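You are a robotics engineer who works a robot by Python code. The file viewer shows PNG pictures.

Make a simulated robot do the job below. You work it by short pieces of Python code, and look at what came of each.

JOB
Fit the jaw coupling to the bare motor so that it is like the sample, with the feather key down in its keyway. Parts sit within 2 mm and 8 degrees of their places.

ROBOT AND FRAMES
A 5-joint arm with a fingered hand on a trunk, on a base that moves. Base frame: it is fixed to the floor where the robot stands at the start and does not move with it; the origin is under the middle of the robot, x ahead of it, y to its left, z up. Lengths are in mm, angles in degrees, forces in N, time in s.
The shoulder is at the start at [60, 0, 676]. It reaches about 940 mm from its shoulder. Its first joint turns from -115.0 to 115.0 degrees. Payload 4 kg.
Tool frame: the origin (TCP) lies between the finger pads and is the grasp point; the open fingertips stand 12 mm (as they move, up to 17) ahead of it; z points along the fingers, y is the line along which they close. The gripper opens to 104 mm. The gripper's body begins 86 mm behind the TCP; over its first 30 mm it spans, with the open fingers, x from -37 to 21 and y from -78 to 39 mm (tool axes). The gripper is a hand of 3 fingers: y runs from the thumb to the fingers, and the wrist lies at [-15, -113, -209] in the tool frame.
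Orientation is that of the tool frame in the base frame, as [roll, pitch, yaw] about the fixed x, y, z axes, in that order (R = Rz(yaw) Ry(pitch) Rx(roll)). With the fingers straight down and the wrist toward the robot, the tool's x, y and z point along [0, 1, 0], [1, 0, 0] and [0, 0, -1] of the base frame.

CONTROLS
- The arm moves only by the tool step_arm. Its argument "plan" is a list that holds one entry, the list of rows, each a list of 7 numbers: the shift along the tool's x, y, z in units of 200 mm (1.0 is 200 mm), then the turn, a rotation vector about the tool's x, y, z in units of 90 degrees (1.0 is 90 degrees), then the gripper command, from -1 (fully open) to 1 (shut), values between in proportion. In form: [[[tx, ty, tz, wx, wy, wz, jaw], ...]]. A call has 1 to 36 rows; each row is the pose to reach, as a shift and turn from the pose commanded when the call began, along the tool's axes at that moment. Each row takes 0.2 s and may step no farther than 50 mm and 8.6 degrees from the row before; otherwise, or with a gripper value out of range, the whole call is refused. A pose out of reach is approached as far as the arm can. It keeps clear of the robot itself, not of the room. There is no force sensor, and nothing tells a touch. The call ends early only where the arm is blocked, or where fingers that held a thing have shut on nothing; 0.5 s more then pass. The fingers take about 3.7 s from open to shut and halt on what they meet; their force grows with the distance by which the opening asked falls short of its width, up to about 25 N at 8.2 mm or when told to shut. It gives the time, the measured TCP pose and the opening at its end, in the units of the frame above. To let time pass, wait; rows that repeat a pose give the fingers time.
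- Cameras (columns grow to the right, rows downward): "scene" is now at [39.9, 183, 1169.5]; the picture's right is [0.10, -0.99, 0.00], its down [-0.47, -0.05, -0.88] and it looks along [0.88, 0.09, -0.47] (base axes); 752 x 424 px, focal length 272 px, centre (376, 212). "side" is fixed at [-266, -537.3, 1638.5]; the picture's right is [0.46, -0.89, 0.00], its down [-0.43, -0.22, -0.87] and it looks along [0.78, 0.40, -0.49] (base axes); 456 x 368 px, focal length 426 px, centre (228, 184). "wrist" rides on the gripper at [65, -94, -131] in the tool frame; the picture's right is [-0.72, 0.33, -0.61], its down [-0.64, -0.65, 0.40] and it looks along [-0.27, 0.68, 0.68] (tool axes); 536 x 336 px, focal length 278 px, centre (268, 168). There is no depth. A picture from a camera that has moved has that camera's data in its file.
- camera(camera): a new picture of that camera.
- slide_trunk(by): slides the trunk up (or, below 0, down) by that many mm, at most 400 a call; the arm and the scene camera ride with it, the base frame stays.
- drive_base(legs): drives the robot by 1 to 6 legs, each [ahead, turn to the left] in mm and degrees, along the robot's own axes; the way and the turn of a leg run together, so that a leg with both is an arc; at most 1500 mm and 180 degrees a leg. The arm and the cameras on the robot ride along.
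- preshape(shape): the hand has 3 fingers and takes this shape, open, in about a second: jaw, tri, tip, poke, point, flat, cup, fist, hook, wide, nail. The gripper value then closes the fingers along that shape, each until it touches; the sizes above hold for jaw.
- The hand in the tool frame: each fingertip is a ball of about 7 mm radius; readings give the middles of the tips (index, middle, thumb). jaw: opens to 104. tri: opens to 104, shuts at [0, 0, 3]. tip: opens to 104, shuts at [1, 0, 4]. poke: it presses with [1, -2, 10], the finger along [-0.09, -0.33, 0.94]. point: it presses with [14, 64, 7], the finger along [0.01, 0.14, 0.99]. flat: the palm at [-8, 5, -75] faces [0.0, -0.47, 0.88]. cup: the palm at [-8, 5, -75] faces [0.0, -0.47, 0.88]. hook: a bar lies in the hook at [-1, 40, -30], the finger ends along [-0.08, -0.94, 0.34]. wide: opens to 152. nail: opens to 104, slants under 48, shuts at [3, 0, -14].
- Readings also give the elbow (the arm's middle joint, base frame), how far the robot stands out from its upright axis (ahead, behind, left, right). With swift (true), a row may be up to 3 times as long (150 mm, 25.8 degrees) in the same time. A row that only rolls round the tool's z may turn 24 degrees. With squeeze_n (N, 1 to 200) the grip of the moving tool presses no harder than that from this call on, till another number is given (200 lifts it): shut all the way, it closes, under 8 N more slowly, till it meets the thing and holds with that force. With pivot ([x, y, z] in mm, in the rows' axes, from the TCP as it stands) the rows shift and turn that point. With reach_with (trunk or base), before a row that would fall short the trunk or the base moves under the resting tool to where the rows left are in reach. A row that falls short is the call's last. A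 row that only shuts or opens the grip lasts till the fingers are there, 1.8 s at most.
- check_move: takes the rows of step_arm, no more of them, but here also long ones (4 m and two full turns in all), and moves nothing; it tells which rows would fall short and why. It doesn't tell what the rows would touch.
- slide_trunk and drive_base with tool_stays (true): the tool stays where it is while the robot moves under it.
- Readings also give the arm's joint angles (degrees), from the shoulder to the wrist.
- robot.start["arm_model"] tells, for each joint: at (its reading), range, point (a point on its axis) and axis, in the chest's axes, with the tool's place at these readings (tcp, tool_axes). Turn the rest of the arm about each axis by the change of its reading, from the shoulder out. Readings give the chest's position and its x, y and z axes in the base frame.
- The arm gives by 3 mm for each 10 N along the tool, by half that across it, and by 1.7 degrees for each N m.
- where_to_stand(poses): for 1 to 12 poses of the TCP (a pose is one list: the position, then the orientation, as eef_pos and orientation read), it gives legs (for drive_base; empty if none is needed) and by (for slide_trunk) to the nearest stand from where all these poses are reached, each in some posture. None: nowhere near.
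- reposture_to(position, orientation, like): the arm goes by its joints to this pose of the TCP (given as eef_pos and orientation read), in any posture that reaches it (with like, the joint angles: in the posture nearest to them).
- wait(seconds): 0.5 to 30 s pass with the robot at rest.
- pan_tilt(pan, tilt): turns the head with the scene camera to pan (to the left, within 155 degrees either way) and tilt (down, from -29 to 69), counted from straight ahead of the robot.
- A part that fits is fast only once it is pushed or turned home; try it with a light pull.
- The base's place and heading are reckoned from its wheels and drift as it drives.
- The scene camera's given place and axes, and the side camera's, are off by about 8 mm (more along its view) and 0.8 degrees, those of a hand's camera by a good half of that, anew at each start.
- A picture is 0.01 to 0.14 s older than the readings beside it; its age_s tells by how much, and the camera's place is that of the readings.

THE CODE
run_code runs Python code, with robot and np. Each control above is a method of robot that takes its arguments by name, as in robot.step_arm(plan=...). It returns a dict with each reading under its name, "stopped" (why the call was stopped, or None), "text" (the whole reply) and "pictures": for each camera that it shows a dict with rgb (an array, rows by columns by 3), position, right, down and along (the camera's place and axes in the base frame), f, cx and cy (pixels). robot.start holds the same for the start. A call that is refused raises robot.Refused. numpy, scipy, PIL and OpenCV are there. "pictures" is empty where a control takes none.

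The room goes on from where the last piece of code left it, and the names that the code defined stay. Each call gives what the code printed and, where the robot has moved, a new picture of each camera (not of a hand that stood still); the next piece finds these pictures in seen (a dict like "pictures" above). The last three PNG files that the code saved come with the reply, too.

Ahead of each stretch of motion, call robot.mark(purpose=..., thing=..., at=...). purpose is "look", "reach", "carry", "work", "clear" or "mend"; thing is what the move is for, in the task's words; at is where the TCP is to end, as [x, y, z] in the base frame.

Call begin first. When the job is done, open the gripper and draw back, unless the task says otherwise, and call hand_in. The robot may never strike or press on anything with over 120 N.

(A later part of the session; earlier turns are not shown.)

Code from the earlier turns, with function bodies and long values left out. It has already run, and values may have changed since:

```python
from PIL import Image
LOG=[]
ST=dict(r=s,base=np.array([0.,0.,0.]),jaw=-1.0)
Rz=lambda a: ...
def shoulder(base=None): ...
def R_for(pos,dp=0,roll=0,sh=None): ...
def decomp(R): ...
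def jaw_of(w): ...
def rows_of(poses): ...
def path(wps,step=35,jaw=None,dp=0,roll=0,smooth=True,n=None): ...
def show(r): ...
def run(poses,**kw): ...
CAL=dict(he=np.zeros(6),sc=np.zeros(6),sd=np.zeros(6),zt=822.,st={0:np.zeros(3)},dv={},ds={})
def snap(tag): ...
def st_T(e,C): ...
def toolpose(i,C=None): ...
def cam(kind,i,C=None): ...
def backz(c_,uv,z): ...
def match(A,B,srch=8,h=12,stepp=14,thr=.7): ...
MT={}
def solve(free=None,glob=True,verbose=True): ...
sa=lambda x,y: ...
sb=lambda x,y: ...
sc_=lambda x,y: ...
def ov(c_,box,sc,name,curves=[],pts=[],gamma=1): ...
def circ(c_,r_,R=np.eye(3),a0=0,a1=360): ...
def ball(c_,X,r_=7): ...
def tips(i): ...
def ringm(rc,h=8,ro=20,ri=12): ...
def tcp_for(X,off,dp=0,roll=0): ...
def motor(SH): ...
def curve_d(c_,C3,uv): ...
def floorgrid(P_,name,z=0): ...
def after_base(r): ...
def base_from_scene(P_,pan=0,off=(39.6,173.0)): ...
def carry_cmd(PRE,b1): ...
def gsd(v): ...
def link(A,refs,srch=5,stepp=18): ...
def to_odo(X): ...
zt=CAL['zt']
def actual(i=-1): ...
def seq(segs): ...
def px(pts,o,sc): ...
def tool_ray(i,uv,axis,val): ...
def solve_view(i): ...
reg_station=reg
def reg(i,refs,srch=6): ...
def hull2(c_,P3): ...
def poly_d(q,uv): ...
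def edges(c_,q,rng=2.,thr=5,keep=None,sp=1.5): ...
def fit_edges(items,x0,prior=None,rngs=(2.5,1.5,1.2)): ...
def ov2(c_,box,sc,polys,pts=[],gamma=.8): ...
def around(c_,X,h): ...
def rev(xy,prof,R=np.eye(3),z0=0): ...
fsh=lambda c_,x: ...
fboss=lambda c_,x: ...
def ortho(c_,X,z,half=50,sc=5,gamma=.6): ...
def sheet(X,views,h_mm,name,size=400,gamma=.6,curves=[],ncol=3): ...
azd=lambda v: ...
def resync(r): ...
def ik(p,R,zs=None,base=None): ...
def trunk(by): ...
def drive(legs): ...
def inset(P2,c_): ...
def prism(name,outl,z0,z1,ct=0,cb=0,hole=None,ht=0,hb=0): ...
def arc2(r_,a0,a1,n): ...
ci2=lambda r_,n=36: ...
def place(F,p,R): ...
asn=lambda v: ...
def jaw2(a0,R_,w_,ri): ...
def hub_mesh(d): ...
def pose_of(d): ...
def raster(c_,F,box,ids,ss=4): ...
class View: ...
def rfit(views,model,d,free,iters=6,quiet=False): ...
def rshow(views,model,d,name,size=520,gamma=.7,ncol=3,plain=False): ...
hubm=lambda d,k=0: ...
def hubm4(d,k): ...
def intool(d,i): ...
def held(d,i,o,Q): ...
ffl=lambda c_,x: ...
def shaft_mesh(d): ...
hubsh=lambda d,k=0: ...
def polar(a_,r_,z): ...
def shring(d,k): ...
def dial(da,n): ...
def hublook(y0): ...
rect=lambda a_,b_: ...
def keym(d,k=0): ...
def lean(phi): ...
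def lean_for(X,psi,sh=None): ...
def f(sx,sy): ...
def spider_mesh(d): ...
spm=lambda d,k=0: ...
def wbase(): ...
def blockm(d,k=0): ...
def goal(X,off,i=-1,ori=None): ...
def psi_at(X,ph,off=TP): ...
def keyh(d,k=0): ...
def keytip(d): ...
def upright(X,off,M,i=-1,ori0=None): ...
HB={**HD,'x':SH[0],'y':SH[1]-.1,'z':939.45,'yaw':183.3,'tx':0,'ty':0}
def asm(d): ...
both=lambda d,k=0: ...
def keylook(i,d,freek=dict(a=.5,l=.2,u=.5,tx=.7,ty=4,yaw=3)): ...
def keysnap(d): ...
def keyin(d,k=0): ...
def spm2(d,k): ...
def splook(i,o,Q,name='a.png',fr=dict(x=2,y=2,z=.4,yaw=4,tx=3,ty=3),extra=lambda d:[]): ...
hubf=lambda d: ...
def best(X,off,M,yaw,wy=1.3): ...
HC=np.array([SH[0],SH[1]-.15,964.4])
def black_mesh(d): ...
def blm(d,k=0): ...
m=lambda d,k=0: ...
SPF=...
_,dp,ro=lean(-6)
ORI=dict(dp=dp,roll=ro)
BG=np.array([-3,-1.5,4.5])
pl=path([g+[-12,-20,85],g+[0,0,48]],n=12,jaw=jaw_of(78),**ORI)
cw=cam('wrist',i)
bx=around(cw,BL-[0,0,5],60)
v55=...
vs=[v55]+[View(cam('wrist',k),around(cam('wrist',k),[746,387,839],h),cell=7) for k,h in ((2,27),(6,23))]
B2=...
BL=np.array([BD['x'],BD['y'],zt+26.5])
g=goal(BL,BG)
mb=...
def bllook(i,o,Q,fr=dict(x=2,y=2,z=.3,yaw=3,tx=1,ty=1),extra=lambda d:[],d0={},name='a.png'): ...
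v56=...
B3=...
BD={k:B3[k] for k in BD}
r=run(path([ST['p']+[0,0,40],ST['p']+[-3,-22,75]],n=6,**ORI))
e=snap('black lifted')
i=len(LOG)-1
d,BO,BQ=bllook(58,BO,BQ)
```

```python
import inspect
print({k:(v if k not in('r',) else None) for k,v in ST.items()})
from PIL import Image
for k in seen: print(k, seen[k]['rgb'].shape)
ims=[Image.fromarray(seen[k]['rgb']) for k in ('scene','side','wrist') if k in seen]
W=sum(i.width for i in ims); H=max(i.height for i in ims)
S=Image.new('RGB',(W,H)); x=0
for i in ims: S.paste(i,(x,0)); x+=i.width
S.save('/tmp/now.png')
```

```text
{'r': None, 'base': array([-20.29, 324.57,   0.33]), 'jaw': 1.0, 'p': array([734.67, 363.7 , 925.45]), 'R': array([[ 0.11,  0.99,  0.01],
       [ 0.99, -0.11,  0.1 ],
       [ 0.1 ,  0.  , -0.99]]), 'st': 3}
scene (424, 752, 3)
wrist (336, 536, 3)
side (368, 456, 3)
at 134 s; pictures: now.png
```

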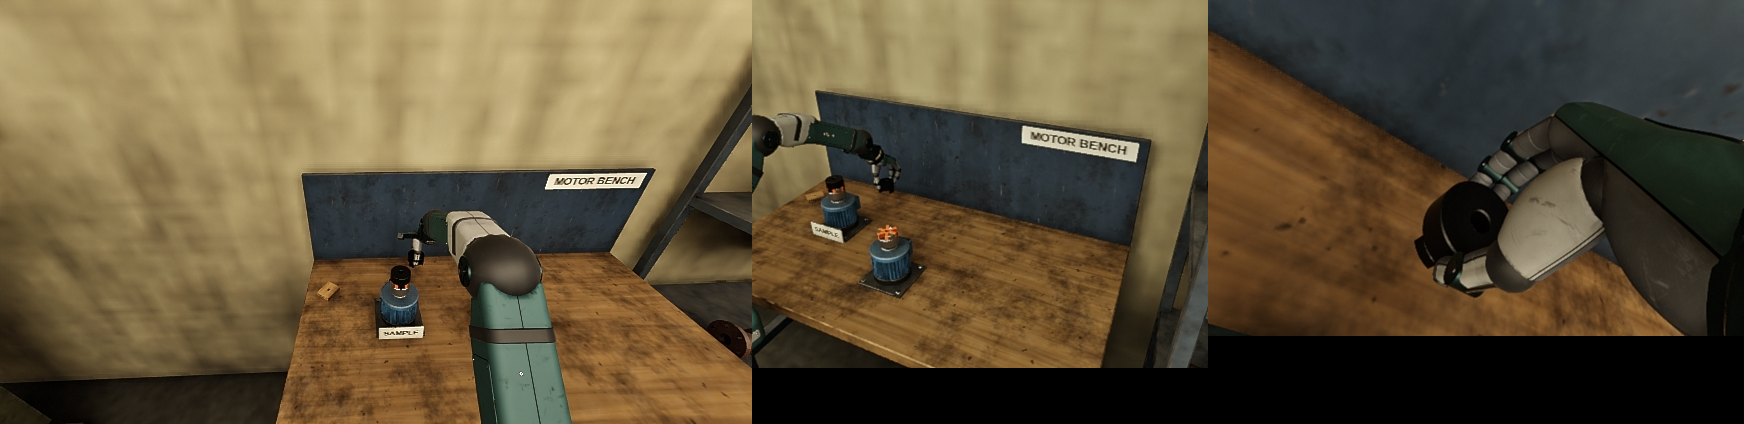

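```python
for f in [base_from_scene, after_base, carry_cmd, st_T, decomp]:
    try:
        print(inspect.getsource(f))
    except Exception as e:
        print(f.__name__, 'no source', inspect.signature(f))
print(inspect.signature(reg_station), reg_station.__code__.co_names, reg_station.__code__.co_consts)
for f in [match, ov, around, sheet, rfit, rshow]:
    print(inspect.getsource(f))
ims=[Image.fromarray(LOG[i]['scene']['rgb']) for i in (0,18,19,22)]
S=Image.new('RGB',(1504,848))
for k,i in enumerate(ims): S.paste(i,((k%2)*752,(k//2)*424))
S=Image.fromarray((255*(np.array(S)/255.)**.6).astype(np.uint8))
S.save('/tmp/now.png')
for i in (0,8,18,19,22,38): print(i,LOG[i]['base'],LOG[i]['r'].get('head pan, tilt'),LOG[i]['scene']['position'],LOG[i]['scene']['along'])
```

```text
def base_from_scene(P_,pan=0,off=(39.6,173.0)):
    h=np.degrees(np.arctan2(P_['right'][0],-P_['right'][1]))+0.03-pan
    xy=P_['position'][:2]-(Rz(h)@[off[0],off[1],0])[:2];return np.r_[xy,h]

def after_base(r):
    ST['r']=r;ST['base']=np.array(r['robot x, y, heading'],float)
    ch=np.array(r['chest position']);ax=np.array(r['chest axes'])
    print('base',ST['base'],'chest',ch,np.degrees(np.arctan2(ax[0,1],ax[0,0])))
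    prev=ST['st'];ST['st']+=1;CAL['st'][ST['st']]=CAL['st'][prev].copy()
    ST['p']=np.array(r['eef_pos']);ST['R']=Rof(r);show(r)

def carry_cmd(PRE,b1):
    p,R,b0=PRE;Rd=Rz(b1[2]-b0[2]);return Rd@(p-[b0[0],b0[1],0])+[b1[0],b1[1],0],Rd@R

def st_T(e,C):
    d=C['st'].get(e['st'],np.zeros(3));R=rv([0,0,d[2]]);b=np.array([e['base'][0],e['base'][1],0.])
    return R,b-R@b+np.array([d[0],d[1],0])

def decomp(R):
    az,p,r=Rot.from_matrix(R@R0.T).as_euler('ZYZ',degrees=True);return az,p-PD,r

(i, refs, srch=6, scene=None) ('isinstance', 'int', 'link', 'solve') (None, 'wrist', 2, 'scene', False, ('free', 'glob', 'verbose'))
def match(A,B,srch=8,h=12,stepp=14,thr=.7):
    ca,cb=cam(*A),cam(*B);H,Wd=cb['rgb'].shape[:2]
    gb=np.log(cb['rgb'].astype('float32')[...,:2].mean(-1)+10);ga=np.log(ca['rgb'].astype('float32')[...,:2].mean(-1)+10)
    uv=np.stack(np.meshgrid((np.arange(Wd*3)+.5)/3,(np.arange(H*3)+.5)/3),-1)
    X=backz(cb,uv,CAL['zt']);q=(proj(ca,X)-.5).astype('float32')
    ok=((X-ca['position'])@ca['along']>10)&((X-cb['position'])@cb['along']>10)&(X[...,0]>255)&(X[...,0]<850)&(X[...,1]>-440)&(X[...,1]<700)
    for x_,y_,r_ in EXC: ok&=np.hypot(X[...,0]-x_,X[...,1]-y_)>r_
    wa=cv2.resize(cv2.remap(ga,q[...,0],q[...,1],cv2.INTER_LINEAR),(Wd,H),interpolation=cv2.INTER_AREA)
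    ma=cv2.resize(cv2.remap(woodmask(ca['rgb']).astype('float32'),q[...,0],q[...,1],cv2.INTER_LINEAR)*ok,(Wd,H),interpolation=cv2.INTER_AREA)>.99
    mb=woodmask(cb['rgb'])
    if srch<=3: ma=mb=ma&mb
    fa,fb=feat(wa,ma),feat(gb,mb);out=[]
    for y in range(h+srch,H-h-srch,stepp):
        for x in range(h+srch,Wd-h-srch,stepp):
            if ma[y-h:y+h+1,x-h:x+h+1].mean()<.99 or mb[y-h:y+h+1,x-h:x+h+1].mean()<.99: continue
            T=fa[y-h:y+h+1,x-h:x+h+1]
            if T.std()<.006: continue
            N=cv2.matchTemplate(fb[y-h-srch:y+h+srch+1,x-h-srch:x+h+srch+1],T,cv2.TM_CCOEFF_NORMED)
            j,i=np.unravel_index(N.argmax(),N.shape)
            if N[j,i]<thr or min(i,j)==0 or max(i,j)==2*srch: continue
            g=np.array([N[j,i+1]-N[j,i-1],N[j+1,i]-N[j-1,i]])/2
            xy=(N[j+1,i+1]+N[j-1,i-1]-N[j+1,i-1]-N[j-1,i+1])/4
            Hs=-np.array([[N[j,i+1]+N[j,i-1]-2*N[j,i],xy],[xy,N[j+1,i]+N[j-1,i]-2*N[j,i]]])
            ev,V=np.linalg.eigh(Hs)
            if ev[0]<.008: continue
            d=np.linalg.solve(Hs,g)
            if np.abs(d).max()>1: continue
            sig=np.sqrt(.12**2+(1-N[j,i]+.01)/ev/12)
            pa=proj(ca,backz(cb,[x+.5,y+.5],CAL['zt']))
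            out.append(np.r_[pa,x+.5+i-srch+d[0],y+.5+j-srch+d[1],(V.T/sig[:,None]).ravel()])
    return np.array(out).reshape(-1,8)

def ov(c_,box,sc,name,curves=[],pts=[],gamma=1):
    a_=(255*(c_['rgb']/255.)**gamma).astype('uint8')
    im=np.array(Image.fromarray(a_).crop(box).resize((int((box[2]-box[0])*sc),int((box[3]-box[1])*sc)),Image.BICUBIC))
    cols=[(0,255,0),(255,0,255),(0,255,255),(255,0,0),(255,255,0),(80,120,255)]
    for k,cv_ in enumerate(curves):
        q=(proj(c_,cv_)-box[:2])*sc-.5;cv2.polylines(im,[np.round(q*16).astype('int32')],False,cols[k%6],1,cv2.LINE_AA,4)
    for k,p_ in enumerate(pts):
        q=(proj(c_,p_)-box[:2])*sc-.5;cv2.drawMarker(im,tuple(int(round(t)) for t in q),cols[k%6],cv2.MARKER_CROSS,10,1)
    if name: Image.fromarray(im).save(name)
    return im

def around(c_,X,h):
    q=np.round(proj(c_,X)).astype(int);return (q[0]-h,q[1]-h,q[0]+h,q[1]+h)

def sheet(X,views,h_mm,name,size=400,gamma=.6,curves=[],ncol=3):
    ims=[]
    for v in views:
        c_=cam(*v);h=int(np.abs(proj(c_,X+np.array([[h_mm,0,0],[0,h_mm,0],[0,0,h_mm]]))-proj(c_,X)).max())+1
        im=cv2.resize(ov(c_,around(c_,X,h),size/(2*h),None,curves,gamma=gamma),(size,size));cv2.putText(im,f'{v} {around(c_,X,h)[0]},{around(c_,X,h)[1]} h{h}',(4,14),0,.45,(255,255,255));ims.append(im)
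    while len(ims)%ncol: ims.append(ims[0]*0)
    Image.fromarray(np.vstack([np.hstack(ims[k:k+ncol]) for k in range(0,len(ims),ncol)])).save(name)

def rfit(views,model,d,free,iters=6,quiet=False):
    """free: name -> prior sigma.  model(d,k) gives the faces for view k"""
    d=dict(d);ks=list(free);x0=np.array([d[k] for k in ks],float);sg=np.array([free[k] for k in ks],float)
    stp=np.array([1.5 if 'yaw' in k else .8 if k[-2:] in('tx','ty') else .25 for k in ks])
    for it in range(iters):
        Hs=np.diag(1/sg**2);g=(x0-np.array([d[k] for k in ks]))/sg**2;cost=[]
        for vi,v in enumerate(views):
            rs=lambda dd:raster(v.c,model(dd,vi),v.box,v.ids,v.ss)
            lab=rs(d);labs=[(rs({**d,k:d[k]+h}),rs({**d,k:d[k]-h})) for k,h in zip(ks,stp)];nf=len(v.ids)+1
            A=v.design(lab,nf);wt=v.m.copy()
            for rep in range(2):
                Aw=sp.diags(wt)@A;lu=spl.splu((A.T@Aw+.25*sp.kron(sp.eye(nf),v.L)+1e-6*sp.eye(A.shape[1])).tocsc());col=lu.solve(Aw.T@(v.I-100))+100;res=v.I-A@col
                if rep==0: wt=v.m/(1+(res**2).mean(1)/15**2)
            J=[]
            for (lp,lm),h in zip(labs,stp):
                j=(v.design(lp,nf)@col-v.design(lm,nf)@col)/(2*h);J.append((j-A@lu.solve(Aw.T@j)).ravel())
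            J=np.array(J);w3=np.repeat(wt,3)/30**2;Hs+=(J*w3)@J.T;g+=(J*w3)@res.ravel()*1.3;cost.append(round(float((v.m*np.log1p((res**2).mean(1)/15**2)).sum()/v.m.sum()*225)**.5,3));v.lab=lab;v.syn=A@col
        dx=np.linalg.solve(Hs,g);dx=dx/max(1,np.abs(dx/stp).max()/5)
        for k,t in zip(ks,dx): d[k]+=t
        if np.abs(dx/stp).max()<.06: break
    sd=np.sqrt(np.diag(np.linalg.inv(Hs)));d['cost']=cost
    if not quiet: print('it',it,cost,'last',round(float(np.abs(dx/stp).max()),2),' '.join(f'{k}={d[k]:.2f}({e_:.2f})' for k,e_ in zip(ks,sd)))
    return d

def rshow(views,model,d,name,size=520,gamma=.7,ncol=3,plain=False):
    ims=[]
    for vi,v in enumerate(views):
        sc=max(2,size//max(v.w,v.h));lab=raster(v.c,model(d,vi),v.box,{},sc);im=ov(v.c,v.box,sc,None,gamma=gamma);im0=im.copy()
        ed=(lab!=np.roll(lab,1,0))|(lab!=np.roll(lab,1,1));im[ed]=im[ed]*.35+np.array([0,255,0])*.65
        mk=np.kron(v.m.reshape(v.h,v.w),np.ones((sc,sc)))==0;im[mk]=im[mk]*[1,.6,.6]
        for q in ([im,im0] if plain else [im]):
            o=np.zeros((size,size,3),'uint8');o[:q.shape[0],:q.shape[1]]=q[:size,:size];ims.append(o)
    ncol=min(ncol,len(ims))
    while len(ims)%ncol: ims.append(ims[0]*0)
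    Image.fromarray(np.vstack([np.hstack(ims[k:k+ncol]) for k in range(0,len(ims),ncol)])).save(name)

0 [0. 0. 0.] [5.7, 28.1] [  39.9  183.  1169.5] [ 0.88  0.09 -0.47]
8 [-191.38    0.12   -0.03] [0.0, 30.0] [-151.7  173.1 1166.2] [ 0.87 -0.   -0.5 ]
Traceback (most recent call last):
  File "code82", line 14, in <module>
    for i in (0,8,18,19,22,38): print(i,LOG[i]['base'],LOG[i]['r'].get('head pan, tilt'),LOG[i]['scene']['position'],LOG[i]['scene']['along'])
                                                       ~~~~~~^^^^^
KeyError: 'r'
at 134 s; pictures: now.png
```

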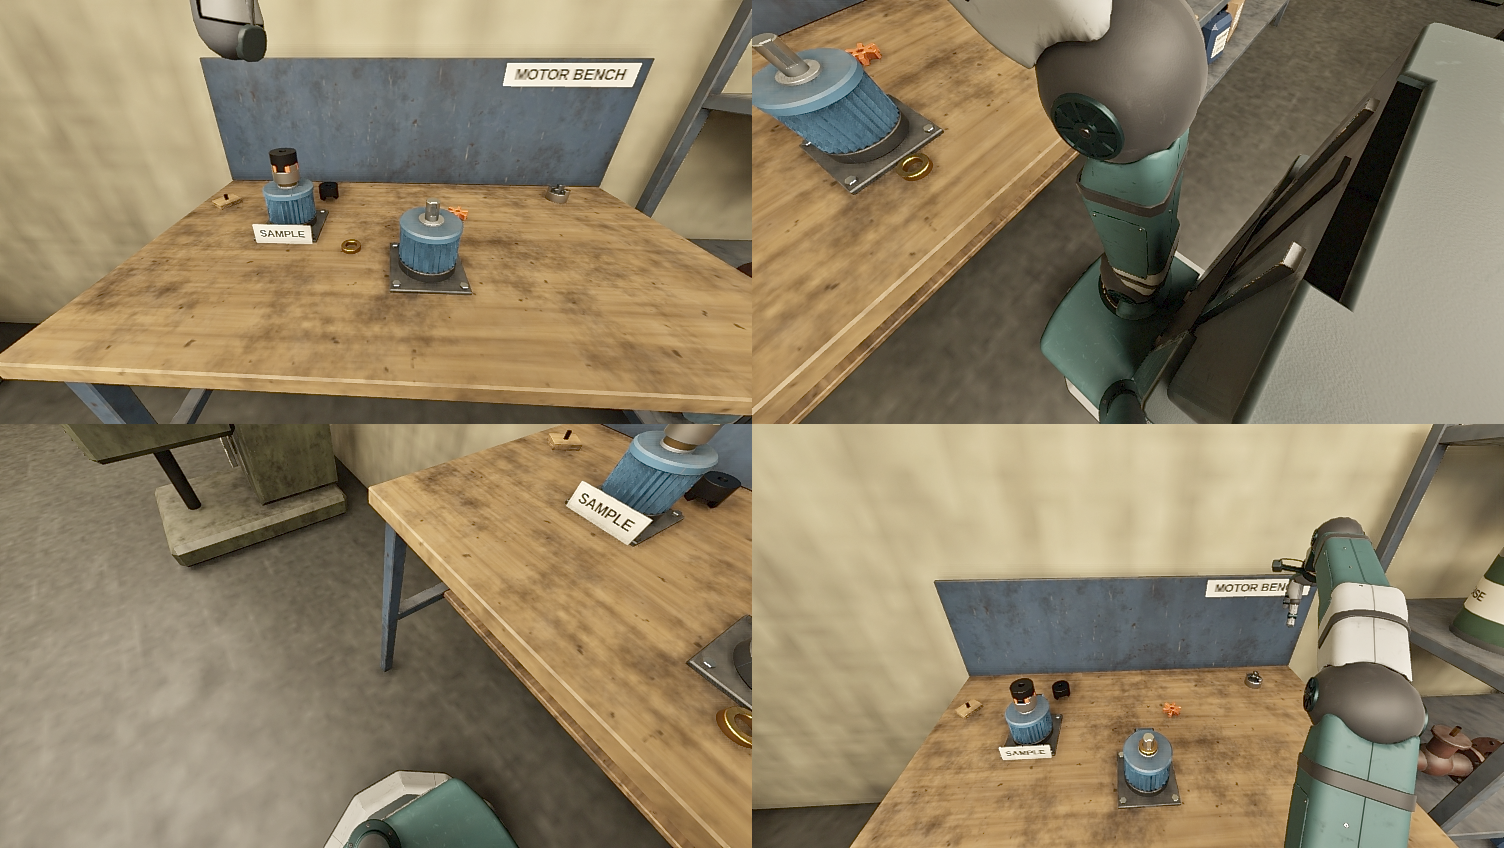

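```python
for i in (0,8,18,19,22,27,38): print(i,LOG[i]['base'],LOG[i]['scene']['position'],LOG[i]['scene']['along'])
print(BO,BQ,ORI,HC,SPF,HB,BD)
sv=ST['base'].copy()
for b in [(-85,-463,90),(-20,-285,0),(-80,-344,0),(-100,-400,45),(-20,-330,45),(-85,-343,-90),(-50,-310,-90)]:
    ST['base']=np.array(b,float)
    print(b);g,o=upright([*HC[:2],983],BO,BQ);print(g,ik(g,R_for(g,**o)))
ST['base']=sv
```

```text
0 [0. 0. 0.] [  39.9  183.  1169.5] [ 0.88  0.09 -0.47]
8 [-191.38    0.12   -0.03] [-151.7  173.1 1166.2] [ 0.87 -0.   -0.5 ]
18 [0. 0. 0.] [ -15.4  116.7 1120.2] [ 0.31 -0.39 -0.87]
19 [0. 0. 0.] [ -26.1  239.3 1122.9] [ 0.24  0.47 -0.85]
22 [21.13  0.51 -0.02] [  60.8  173.5 1452.3] [ 0.87 -0.   -0.5 ]
27 [21.13  0.51 -0.02] [  61.8  173.8 1527.2] [ 0.87 -0.   -0.5 ]
38 [-20.29 324.57   0.33] [  18.6  497.7 1527.2] [ 0.87  0.   -0.5 ]
[-6.48 -2.56 30.96] [[ 0.47  0.88  0.09]
 [ 0.88 -0.47 -0.  ]
 [ 0.04  0.08 -1.  ]] {'dp': np.float64(-0.4146107290671637), 'roll': np.float64(9.907656369085561)} [453.7  122.15 964.4 ] {'x': np.float64(453.4305126190631), 'y': np.float64(121.82713276720722), 'z': np.float64(964.1302295912348), 'yaw': np.float64(34.04281606757821), 'L': np.float64(27.083095787119372), 'aw': np.float64(4.213946607549658), 'rc': np.float64(12.332055051853931), 'sh': np.float64(14.271763762984762), 'spc': np.float64(1.0810446340800868), 'rh': np.float64(5.79192319992782), 'tx': np.float64(-0.347045296793869), 'ty': np.float64(-0.053020914897555), 'cost': [6.175], 'x1': np.float64(-0.27478206127464033), 'y1': np.float64(-0.25514955393708194), 'hyaw': np.float64(183.59213135923036), 'hx': np.float64(453.4662458653318), 'hy': np.float64(122.03677296213515), 'hz': np.float64(939.4160880413777)} {'x': np.float64(453.7), 'y': np.float64(122.2), 'z': 939.45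, 'yaw': 183.3, 'tx': 0, 'ty': 0, 'R': np.float64(28.34715957745867), 'H': np.float64(25.051554481940094), 'J': np.float64(13.519602130464115), 'rb': 12.15, 'kw': 4.1, 'kd': 15.4, 'w': np.float64(4.077993633373158), 'ri': np.float64(14.332775900425759), 'c': 1.5, 'ch': np.float64(1.4855387275299836), 'cj': np.float64(1.4489860360129099), 'cost': [5.051, 4.377, 7.126, 7.608], 'x1': np.float64(-0.15831358707321888), 'y1': np.float64(0.09978433024284135), 'x2': np.float64(-0.2162222435162155), 'y2': np.float64(0.22847425256251028), 'x3': np.float64(0.3388370889478258), 'y3': np.float64(0.27153894599200856), 'z1': 0, 'sx': np.float64(453.7), 'sy': np.float64(122.3), 'sz': np.float64(964.3), 'syaw': 183.7, 'sr': 11.95, 'skw': 4.15, 'skd': 8.0, 'sc': 1.4} {'x': np.float64(743.0547997861726), 'y': np.float64(386.0020050841142), 'z': np.float64(819.8323829113446), 'yaw': np.float64(23.715696066964245), 'tx': 0, 'ty': 0, 'R': np.float64(27.954964840455297), 'H': np.float64(25.723790729596555), 'J': np.float64(12.826700185361398), 'c': 1.5, 'cb': 1.5, 'cj': 1.5, 'w': np.float64(4.493779121699811), 'ri': 14.3, 'rh': np.float64(7.052666216117309)}
(-85, -463, 90)
ori [0.01 8.69] part yaw 64.90851048875365 pinch 36.820960597273206
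[ 443.87  126.14 1013.52] [46.54 47.67  0.   51.16  0.   44.18  8.69]
(-20, -285, 0)
ori [0.01 8.69] part yaw 64.94262163466644 pinch 36.855071743186
[ 443.86  126.14 1013.52] [-43.5   15.98   0.   101.87   0.    25.17   8.69]
(-80, -344, 0)
ori [0.01 8.69] part yaw 65.07283757398763 pinch 36.985287682507185
[ 443.85  126.14 1013.52] [-43.63  29.64   0.    81.51   0.    31.86   8.69]
(-100, -400, 45)
ori [0.01 8.68] part yaw 63.7473729335707 pinch 35.65982304209026
[ 443.96  126.15 1013.52] [ 2.7  36.27  0.   70.76  0.   35.99  8.68]
(-20, -330, 45)
ori [0.01 8.68] part yaw 63.9481674447515 pinch 35.86061755327107
[ 443.94  126.15 1013.52] [ 2.5  18.22  0.   98.71  0.   26.09  8.68]
(-85, -343, -90)
ori [0.01 8.69] part yaw 64.90851048875365 pinch 36.820960597273206
[ 443.87  126.14 1013.52] [-133.46   47.67    0.     51.16    0.     44.18    8.69]
(-50, -310, -90)
ori [0.01 8.69] part yaw 64.918744314207 pinch 36.831194422770736
[ 443.87  126.14 1013.52] [-133.47   36.89    0.     69.72    0.     36.4     8.69]
at 134 s; pictures: none, as the robot has not moved
```

```python
robot.mark(purpose='look',thing='floor on the way to the motor',at=[float(v) for v in ST['p']])
r=robot.pan_tilt(pan=-60,tilt=30);ST['r']=r;show(r);print(r['head pan, tilt'])
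P_=robot.camera(camera='scene')['pictures']['scene']
print(P_['position'],P_['right'],P_['along'])
e=snap('head right');i=len(LOG)-1;CAL['dv'][i]=CAL['dv'].get(i-1,np.zeros(6)).copy()
c_=cam('scene',i)
t=np.linspace(0,2*np.pi,60)
circ=lambda x,y,z,r:np.c_[x+r*np.cos(t),y+r*np.sin(t),0*t+z]
ov(c_,(0,0,752,424),2,'/tmp/a.png',curves=[circ(-85,-480,0,326),circ(-85,-480,300,326),np.array([[-266,-537,z] for z in np.linspace(0,1638,10)])],gamma=.6);
```

```text
{'stopped': None, 'time_s': 135.4, 'eef_pos': [736.8, 363.6, 924.9], 'orientation': [179.9, -6.1, 83.6], 'gripper_width': 45.6, 'fingertips': [[6.7, 27.9, 3.9], [-10.8, 29.1, 3.9], [-1.7, -34.8, 3.5]], 'joint angles': [-1.1, 40.8, 0.0, 78.1, 0.0, 23.5, 9.8], 'robot x, y, heading': [-18.8, 323.7, 0.4], 'chest position': [-19.6, 323.3, 1037.1]}
[-60.1, 30.0]
[ -30.   411.2 1527.2] [-0.86 -0.5   0.  ] [ 0.44 -0.75 -0.5 ]
snap 59 head right
at 135 s; pictures: scene, wrist, side, a.png
```

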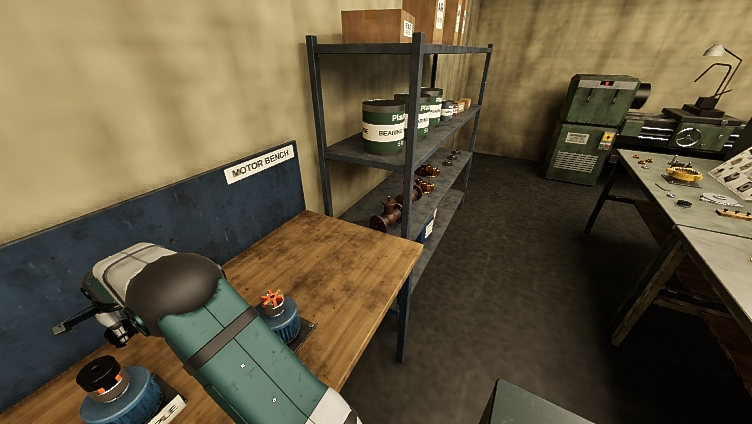

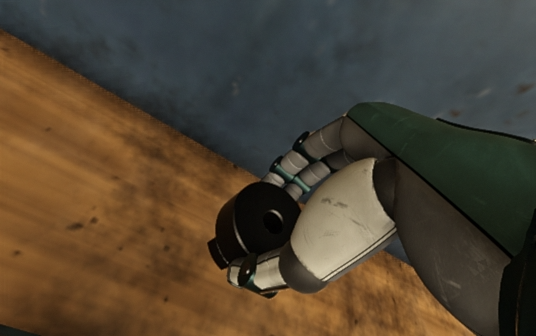

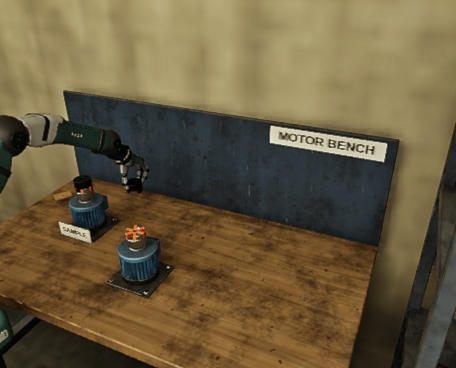

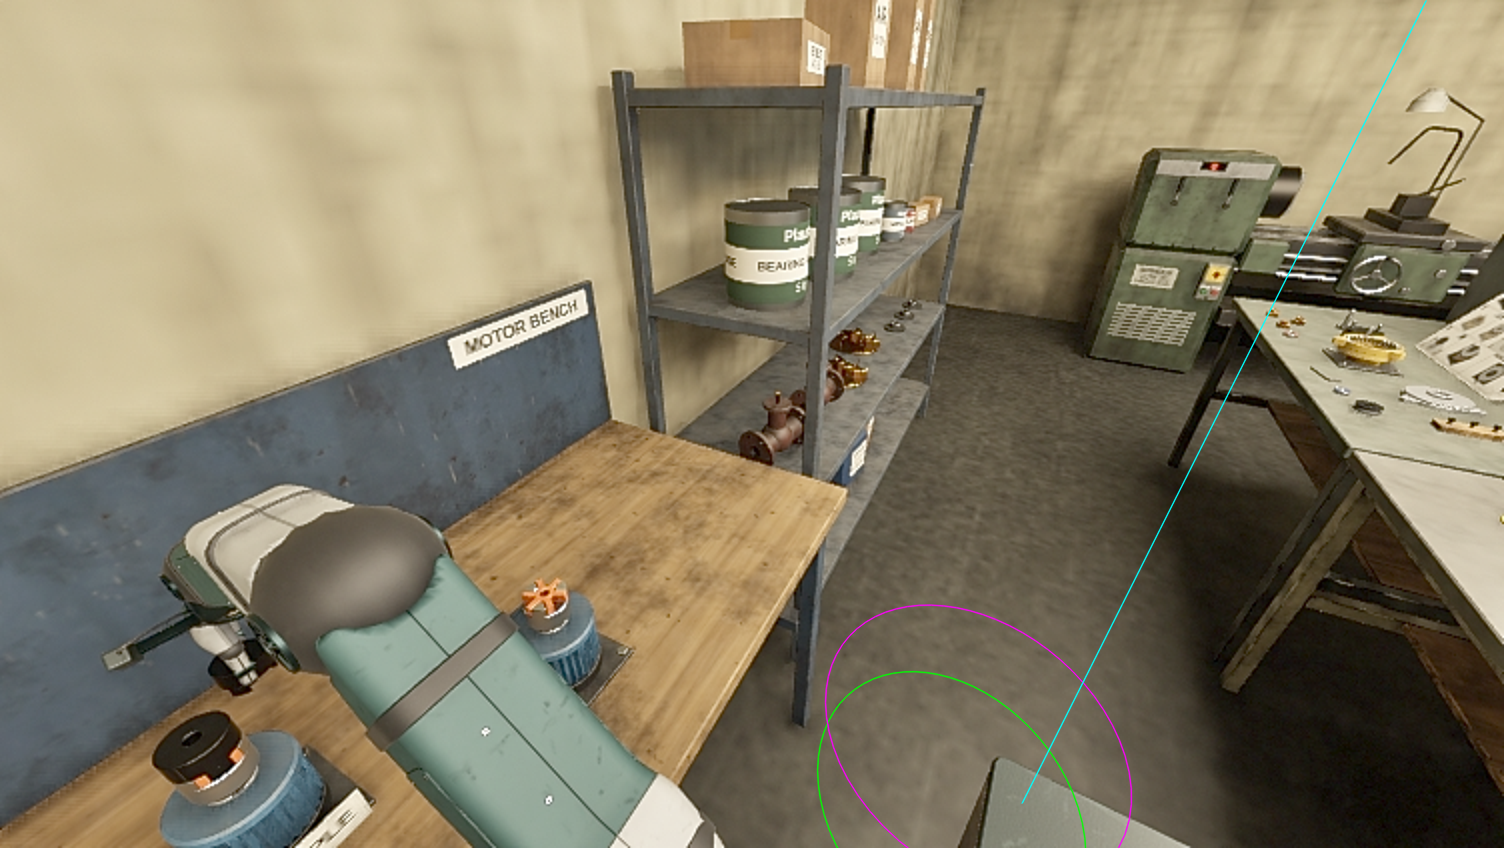

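```python
for n_,uv,z in [('bench leg',(401,363),0),('table leg',(615,346),0),('table leg2',(587,233),0),('table corner',(675,226),850),('table edge',(752,330),850),('shelf post',(397,331),0)]:
    print(n_,backz(c_,uv,z))
b0=ST['base'].copy()
hp=np.degrees(np.arctan2(P_['right'][0],-P_['right'][1]))+0.03-b0[2]
hoff=(Rz(-b0[2])@(P_['position']-[b0[0],b0[1],0]))[:2];print(hp,hoff)
base_from_scene.__defaults__=(hp,tuple(hoff));print(base_from_scene(P_))
def sim(b,legs):
    b=np.array(b,float)
    for a,t in legs:
        for k in range(100):
            h=np.radians(b[2]+t/200);b+=[a/100*np.cos(h),a/100*np.sin(h),t/100]
    return b
LEGS=[[-105,90],[-730,0]]
b1=sim(b0,LEGS);print('end',b1)
Rs,ts=st_T(dict(st=ST['st'],base=ST['base']),CAL);print('world',Rs@[*b1[:2],0]+ts)
ST['base']=b1
for z in (1025,983,964):
    g,o=upright([*HC[:2],z],BO,BQ);print(g,ik(g,R_for(g,**o)),np.linalg.norm(g[:2]-shoulder()),azd(np.r_[g[:2]-shoulder(),0])-b1[2])
ST['base']=b0;ORI2=o
sh=shoulder();d=ST['p'][:2]-sh;print(np.linalg.norm(d),azd(np.r_[d,0]))
a0=azd(np.r_[d,0]);r0=np.linalg.norm(d)
wps=[]
for u in np.linspace(0,1,9)[1:]:
    a=np.radians(a0+(-44-a0)*u**1.5);wps.append([*(sh+(r0+(705-r0)*u)*np.array([np.cos(a),np.sin(a)])),925.45+(1058-925.45)*(1-(1-u)**2.2)])
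pl=path(wps,n=20,**ORI2);print(np.array([p[0] for p in pl]))
print(robot.check_move(plan=[rows_of(pl)])['text'])
```

```text
bench leg [ 300.13 -431.44    0.  ]
table leg [ -761.34 -1181.31     0.  ]
table leg2 [ -694.09 -2514.64     0.  ]
table corner [ -667.94 -1152.15   850.  ]
table edge [-692.63 -551.55  850.  ]
shelf post [ 412.47 -603.33    0.  ]
-60.04351560940137 [-9.2  86.68]
[-20.29 324.57   0.33]
end [ -82.5  -472.65   90.33]
world [ -70.95 -475.57    0.  ]
ori [0.   8.69] part yaw 65.55465627457896 pinch 37.46710638313905
[ 443.81  126.14 1055.52] [46.22 49.58  0.   40.87  0.   52.56  8.69] 753.4377146807927 -44.68127368501842
ori [0.   8.69] part yaw 65.55465627457896 pinch 37.46710638313905
[ 443.81  126.14 1013.52] [46.22 49.12  0.   48.45  0.   45.44  8.69] 753.4377146807927 -44.68127368501842
ori [0.   8.69] part yaw 65.55465627457896 pinch 37.46710638313905
[443.81 126.14 994.52] [46.22 49.4   0.   51.01  0.   42.6   8.69] 753.4377146807927 -44.68127368501842
696.0482234179624 3.1937970312832715
[[ 735.73  350.83  942.62]
 [ 736.6   335.8   959.09]
 [ 736.97  316.13  972.82]
 [ 736.8   293.2   985.75]
 [ 735.4   266.65  997.41]
 [ 732.79  236.81 1008.37]
 [ 728.14  203.95 1018.12]
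 [ 721.58  168.71 1026.87]
 [ 712.41  131.98 1034.26]
 [ 701.15   94.67 1040.48]
 [ 687.55   57.97 1045.44]
 [ 672.35   22.72 1049.25]
 [ 655.97  -10.22 1052.15]
 [ 638.82  -40.21 1054.12]
 [ 622.13  -67.34 1055.61]
 [ 605.66  -91.24 1056.58]
 [ 589.63 -112.14 1057.11]
 [ 574.49 -130.8  1057.43]
 [ 560.39 -148.15 1057.72]
 [ 546.84 -164.81 1058.  ]]
every row is in reach
fingertips at the last pose, as now bent (base frame): [[569.0, -184.0, 1053.0], [556.0, -195.0, 1051.0], [524.0, -138.0, 1054.0]]
at 135 s; pictures: scene, wrist, side
```

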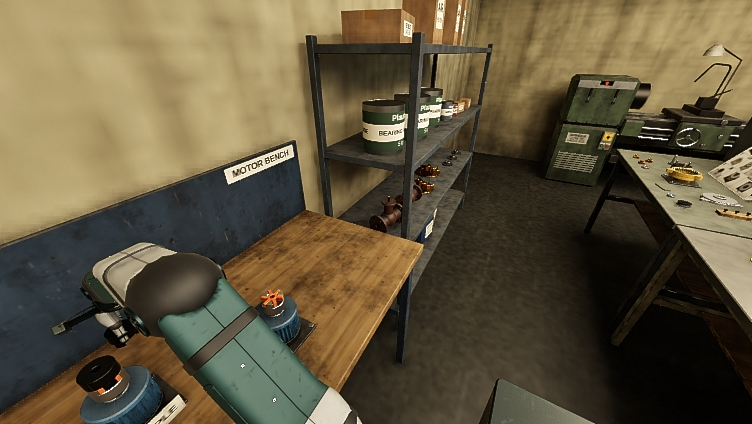

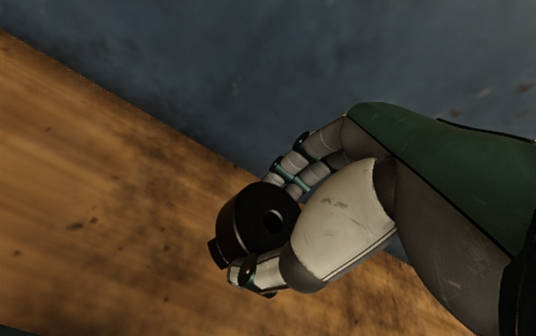

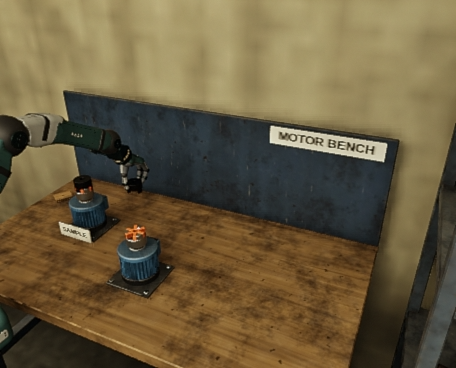

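```python
robot.mark(purpose='carry',thing='black coupling hub',at=[444.,126.,995.])
run(pl);ORI=ORI2
assert ST['r']['stopped'] is None and ST['r']['gripper_width']>40
drive([[-120,89]])
e=snap('turned');i=len(LOG)-1;e['loose']=4;CAL['dv'][i]=CAL['dv'][58].copy()
```

```text
{'stopped': None, 'time_s': 140.4, 'eef_pos': [547.4, -166.6, 1056.8], 'orientation': [-179.9, -5.3, 37.4], 'gripper_width': 44.7, 'fingertips': [[6.7, 27.9, 3.9], [-10.8, 29.1, 3.9], [-0.5, -34.9, 2.8]], 'joint angles': [46.0, 36.6, 0.0, 63.1, 0.0, 43.1, 8.8], 'robot x, y, heading': [-18.8, 323.7, 0.4], 'chest position': [-19.8, 322.9, 1037.1]}
 err [ 0.56 -1.79 -1.2 ] [-0.12 -0.2  -0.01]
base [-95.6 252.4  89.8] chest [ -98.7  246.9 1037.1] 89.89686770825924
{'stopped': None, 'time_s': 144.6, 'eef_pos': [397.6, 809.6, 1055.7], 'orientation': [-179.8, -5.2, 126.8], 'gripper_width': 44.3, 'fingertips': [[6.7, 27.9, 3.9], [-10.8, 29.1, 3.9], [-0.5, -34.9, 2.8]], 'joint angles': [46.0, 36.6, 0.0, 63.2, 0.0, 43.0, 8.8], 'robot x, y, heading': [-95.6, 252.4, 89.8], 'chest position': [-98.7, 246.9, 1037.1]}
base [-96.9  246.22  89.88]
cmd [ 396.99  809.43 1058.  ] (np.float64(43.89701827222671), np.float64(0.004925970794289469), np.float64(8.69001885509049))
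snap 60 turned
at 145 s; pictures: scene, wrist, side
```

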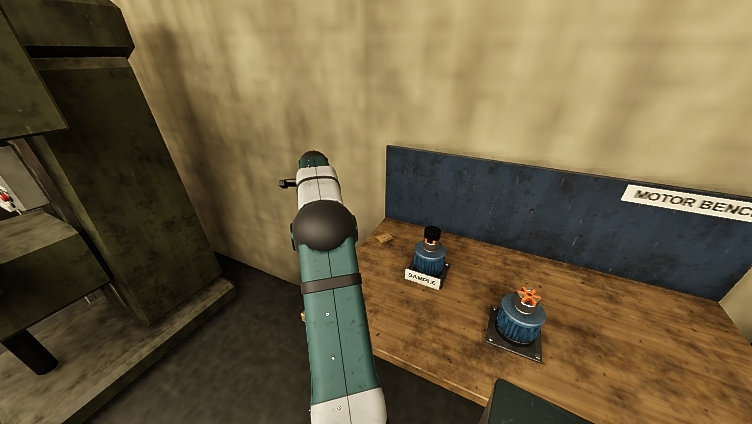

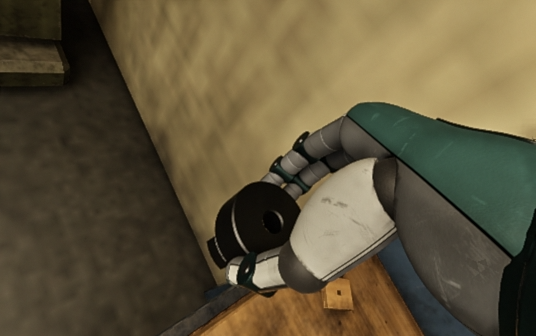

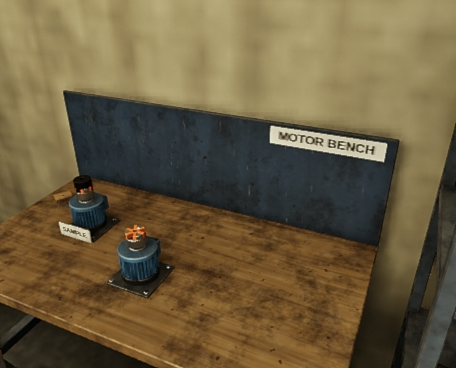

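```python
for sr in (14,4):
    link(('scene',i),[('scene',0),('scene',22),('wrist',8),('scene',38)],sr); solve(free=[i],glob=False)
print(wbase())
d,o_,Q_=bllook(i,BO,BQ,name='/tmp/a.png')
c_=cam('scene',i)
ov(c_,(360,200,660,380),4,'/tmp/b.png',curves=[circ(*HC[:2],978,28),circ(579,430,1003.7,28)],gamma=.6);
b0=ST['base'].copy()
for L in (-700,-715,-730):
    ST['base']=sim(b0,[[L,0]]);print(L,ST['base'])
    g,o=upright([*HC[:2],983],BO,BQ);print(g,ik(g,R_for(g,**o)),np.linalg.norm(g[:2]-shoulder()))
ST['base']=b0
```

```text
links ('scene', 60) [144, 125, 59, 54]
ds 60 [ 0.01 -0.01 -0.    0.02 -0.01  0.03] +- [0.7  0.48 0.63 0.03 0.13 0.08]
st 4 [ 5.24 -4.18 -0.69] +- [0.78 0.86 0.15]
links ('scene', 60) [171, 126, 59, 69]
ds 60 [ 0.01 -0.03 -0.02  0.03 -0.01  0.03] +- [0.7  0.44 0.63 0.02 0.13 0.08]
st 4 [ 5.23 -4.32 -0.69] +- [0.76 0.81 0.15]
[-91.67 241.9   89.19]
it 11 [4.901] last 0.14 x=411.59(0.05) y=793.82(0.04) z=1027.58(0.05) yaw=64.58(0.19) tx=-0.33(0.10) ty=-0.16(0.06)
in tool [-6.86 -2.74 30.82] axis [ 5.33 -0.09] yaw-az 28.43
-700 [ -98.4  -453.78   89.88]
ori [0.01 8.68] part yaw 63.08196359286593 pinch 34.99441370138551
[ 447.33  137.89 1013.52] [47.14 51.65  0.   43.89  0.   47.47  8.68] 761.8133530488775
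-715 [ -98.44 -468.78   89.88]
ori [0.01 8.69] part yaw 63.89854835980043 pinch 35.81099846832
[ 447.26  137.89 1013.52] [46.32 55.38  0.   37.08  0.   50.55  8.69] 772.3322586484971
-730 [ -98.47 -483.78   89.88]
ori [0.   8.69] part yaw 64.69325606459394 pinch 36.605706173111365
[ 447.2   137.89 1013.52] [45.52 60.6   0.   27.33  0.   55.08  8.69] 782.9977955739507
at 145 s; pictures: a.png, b.png
```

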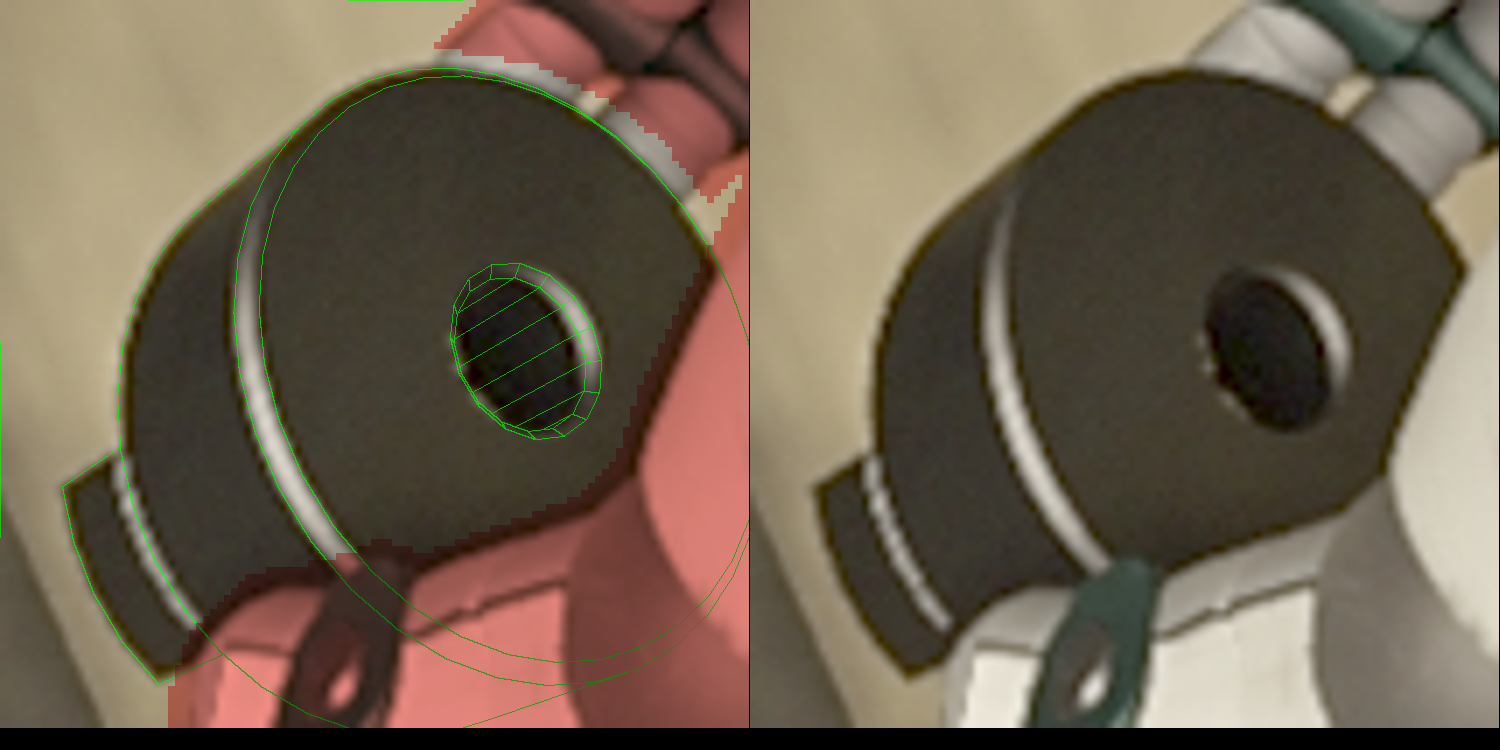

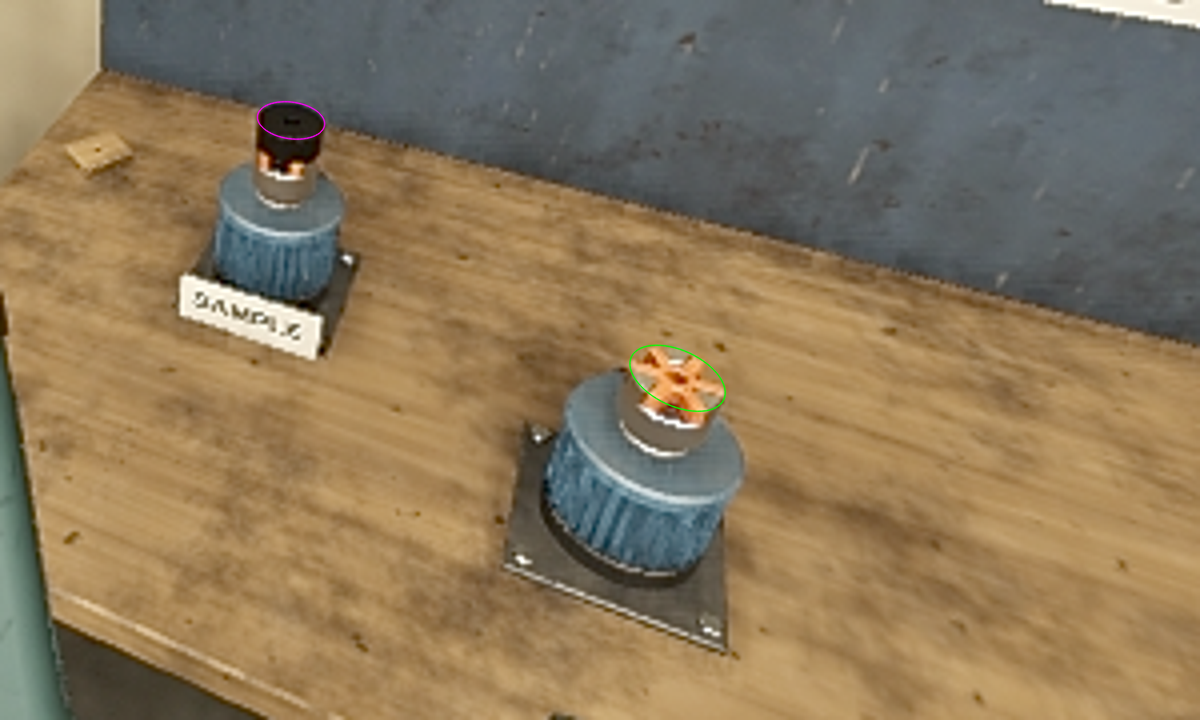

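```python
BO,BQ=o_,Q_
ST['base']=sim(b0,[[-697,1.5]]);g,o=upright([*HC[:2],983],BO,BQ);print(g,ik(g,R_for(g,**o)),np.linalg.norm(g[:2]-shoulder()));ST['base']=b0
robot.mark(purpose='carry',thing='black coupling hub',at=[447.,138.,995.])
drive([[-697,1.5]])
e=snap('black station');i=len(LOG)-1;e['loose']=4;CAL['dv'][i]=CAL['dv'][58].copy()
for sr in (14,4):
    link(('scene',i),[('scene',0),('scene',22),('wrist',8),('scene',38)],sr); solve(free=[i],glob=False)
print(wbase())
```

```text
ori [-0.09  9.26] part yaw 63.17003938541705 pinch 34.7419360670052
[ 447.36  138.14 1013.44] [48.43 49.27  0.   48.24  0.   45.4   9.26] 754.4813236771183
base [ -83.4 -455.3   91.4] chest [ -83.6 -452.6 1037.4] 91.53577343903616
{'stopped': None, 'time_s': 148.4, 'eef_pos': [393.3, 124.8, 1056.9], 'orientation': [-179.9, -5.2, 128.6], 'gripper_width': 44.3, 'fingertips': [[5.0, 27.9, 4.4], [-10.8, 29.1, 3.9], [0.0, -35.3, 2.8]], 'joint angles': [46.0, 36.6, 0.0, 63.2, 0.0, 43.0, 8.8], 'robot x, y, heading': [-83.4, -455.3, 91.4], 'chest position': [-83.6, -452.6, 1037.4]}
base [ -83.69 -453.5    91.52]
cmd [ 393.84  123.65 1058.  ] (np.float64(45.54108031653291), np.float64(0.004925970794289469), np.float64(8.69001885509049))
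snap 61 black station
links ('scene', 61) [55, 24, 6, 61]
ds 61 [-0.01  0.5   0.28 -0.01  0.01 -0.01] +- [0.7  0.62 0.67 0.04 0.13 0.08]
st 5 [-7.77 -0.06 -0.99] +- [1.15 0.94 0.15]
links ('scene', 61) [57, 25, 7, 81]
ds 61 [-0.01  0.57  0.32 -0.01  0.02 -0.02] +- [0.7  0.58 0.66 0.03 0.13 0.08]
st 5 [-7.9   0.2  -0.99] +- [1.06 0.89 0.15]
[ -91.59 -453.3    90.53]
at 148 s; pictures: scene, wrist, side
```

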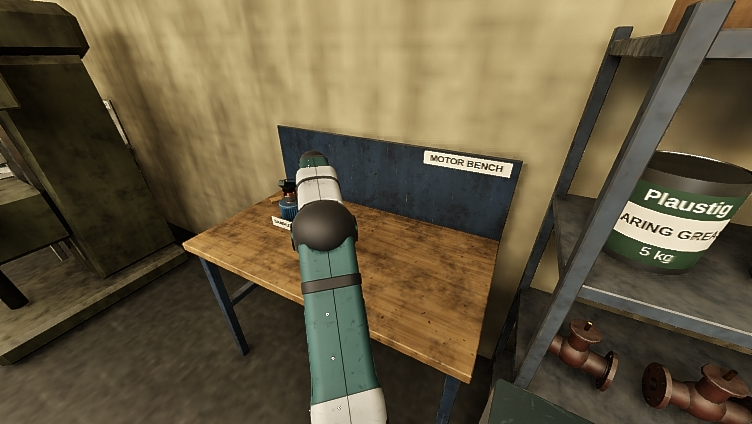

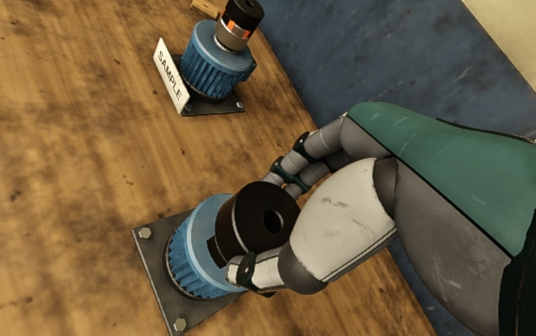

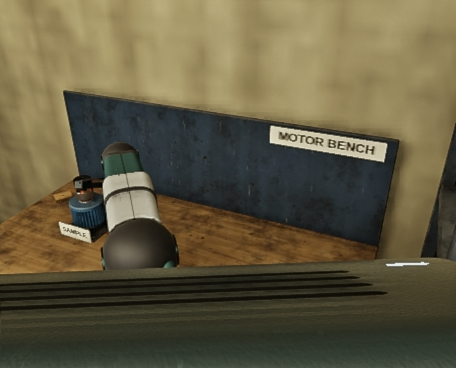

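```python
REF=[1,2,6,9,15,17,20,27,30,37,43,46,54]
reg(i,REF,8)
print(wbase(),toolpose(i)[0])
d,o_,Q_=bllook(i,BO,BQ,extra=lambda d:hubsh(HB)+spm(SPF),name='/tmp/a.png')
g,o=upright([*HC[:2],984],BO,BQ);print(g,ik(g,R_for(g,**o)),np.linalg.norm(g[:2]-shoulder()))
```

```text
links ('wrist', 61) [27, 9, 16, 45, 10, 10, 36, 13, 15, 9, 2, 3, 9]
links ('wrist', 61) [21, 13, 18, 46, 11, 11, 40, 14, 22, 10, 4, 5, 11]
dv 61 [-0.88 -0.37 -0.7   0.32 -0.26 -0.12] [0.14 0.11 0.17 0.02 0.03 0.01]
[ -91.59 -453.3    90.53] [ 394.97  115.14 1057.3 ]
it 6 [5.194] last 0.06 x=395.25(0.04) y=110.58(0.04) z=1025.85(0.05) yaw=65.29(0.19) tx=0.01(0.09) ty=0.09(0.06)
in tool [-6.68 -2.6  30.96] axis [5.23 0.15] yaw-az 27.79
ori [0.17 8.76] part yaw 63.38551683555959 pinch 34.95741351714709
[ 452.38  136.53 1016.02] [48.47 49.73  0.   46.95  0.   46.5   8.76] 755.0047007146354
at 148 s; pictures: a.png
```

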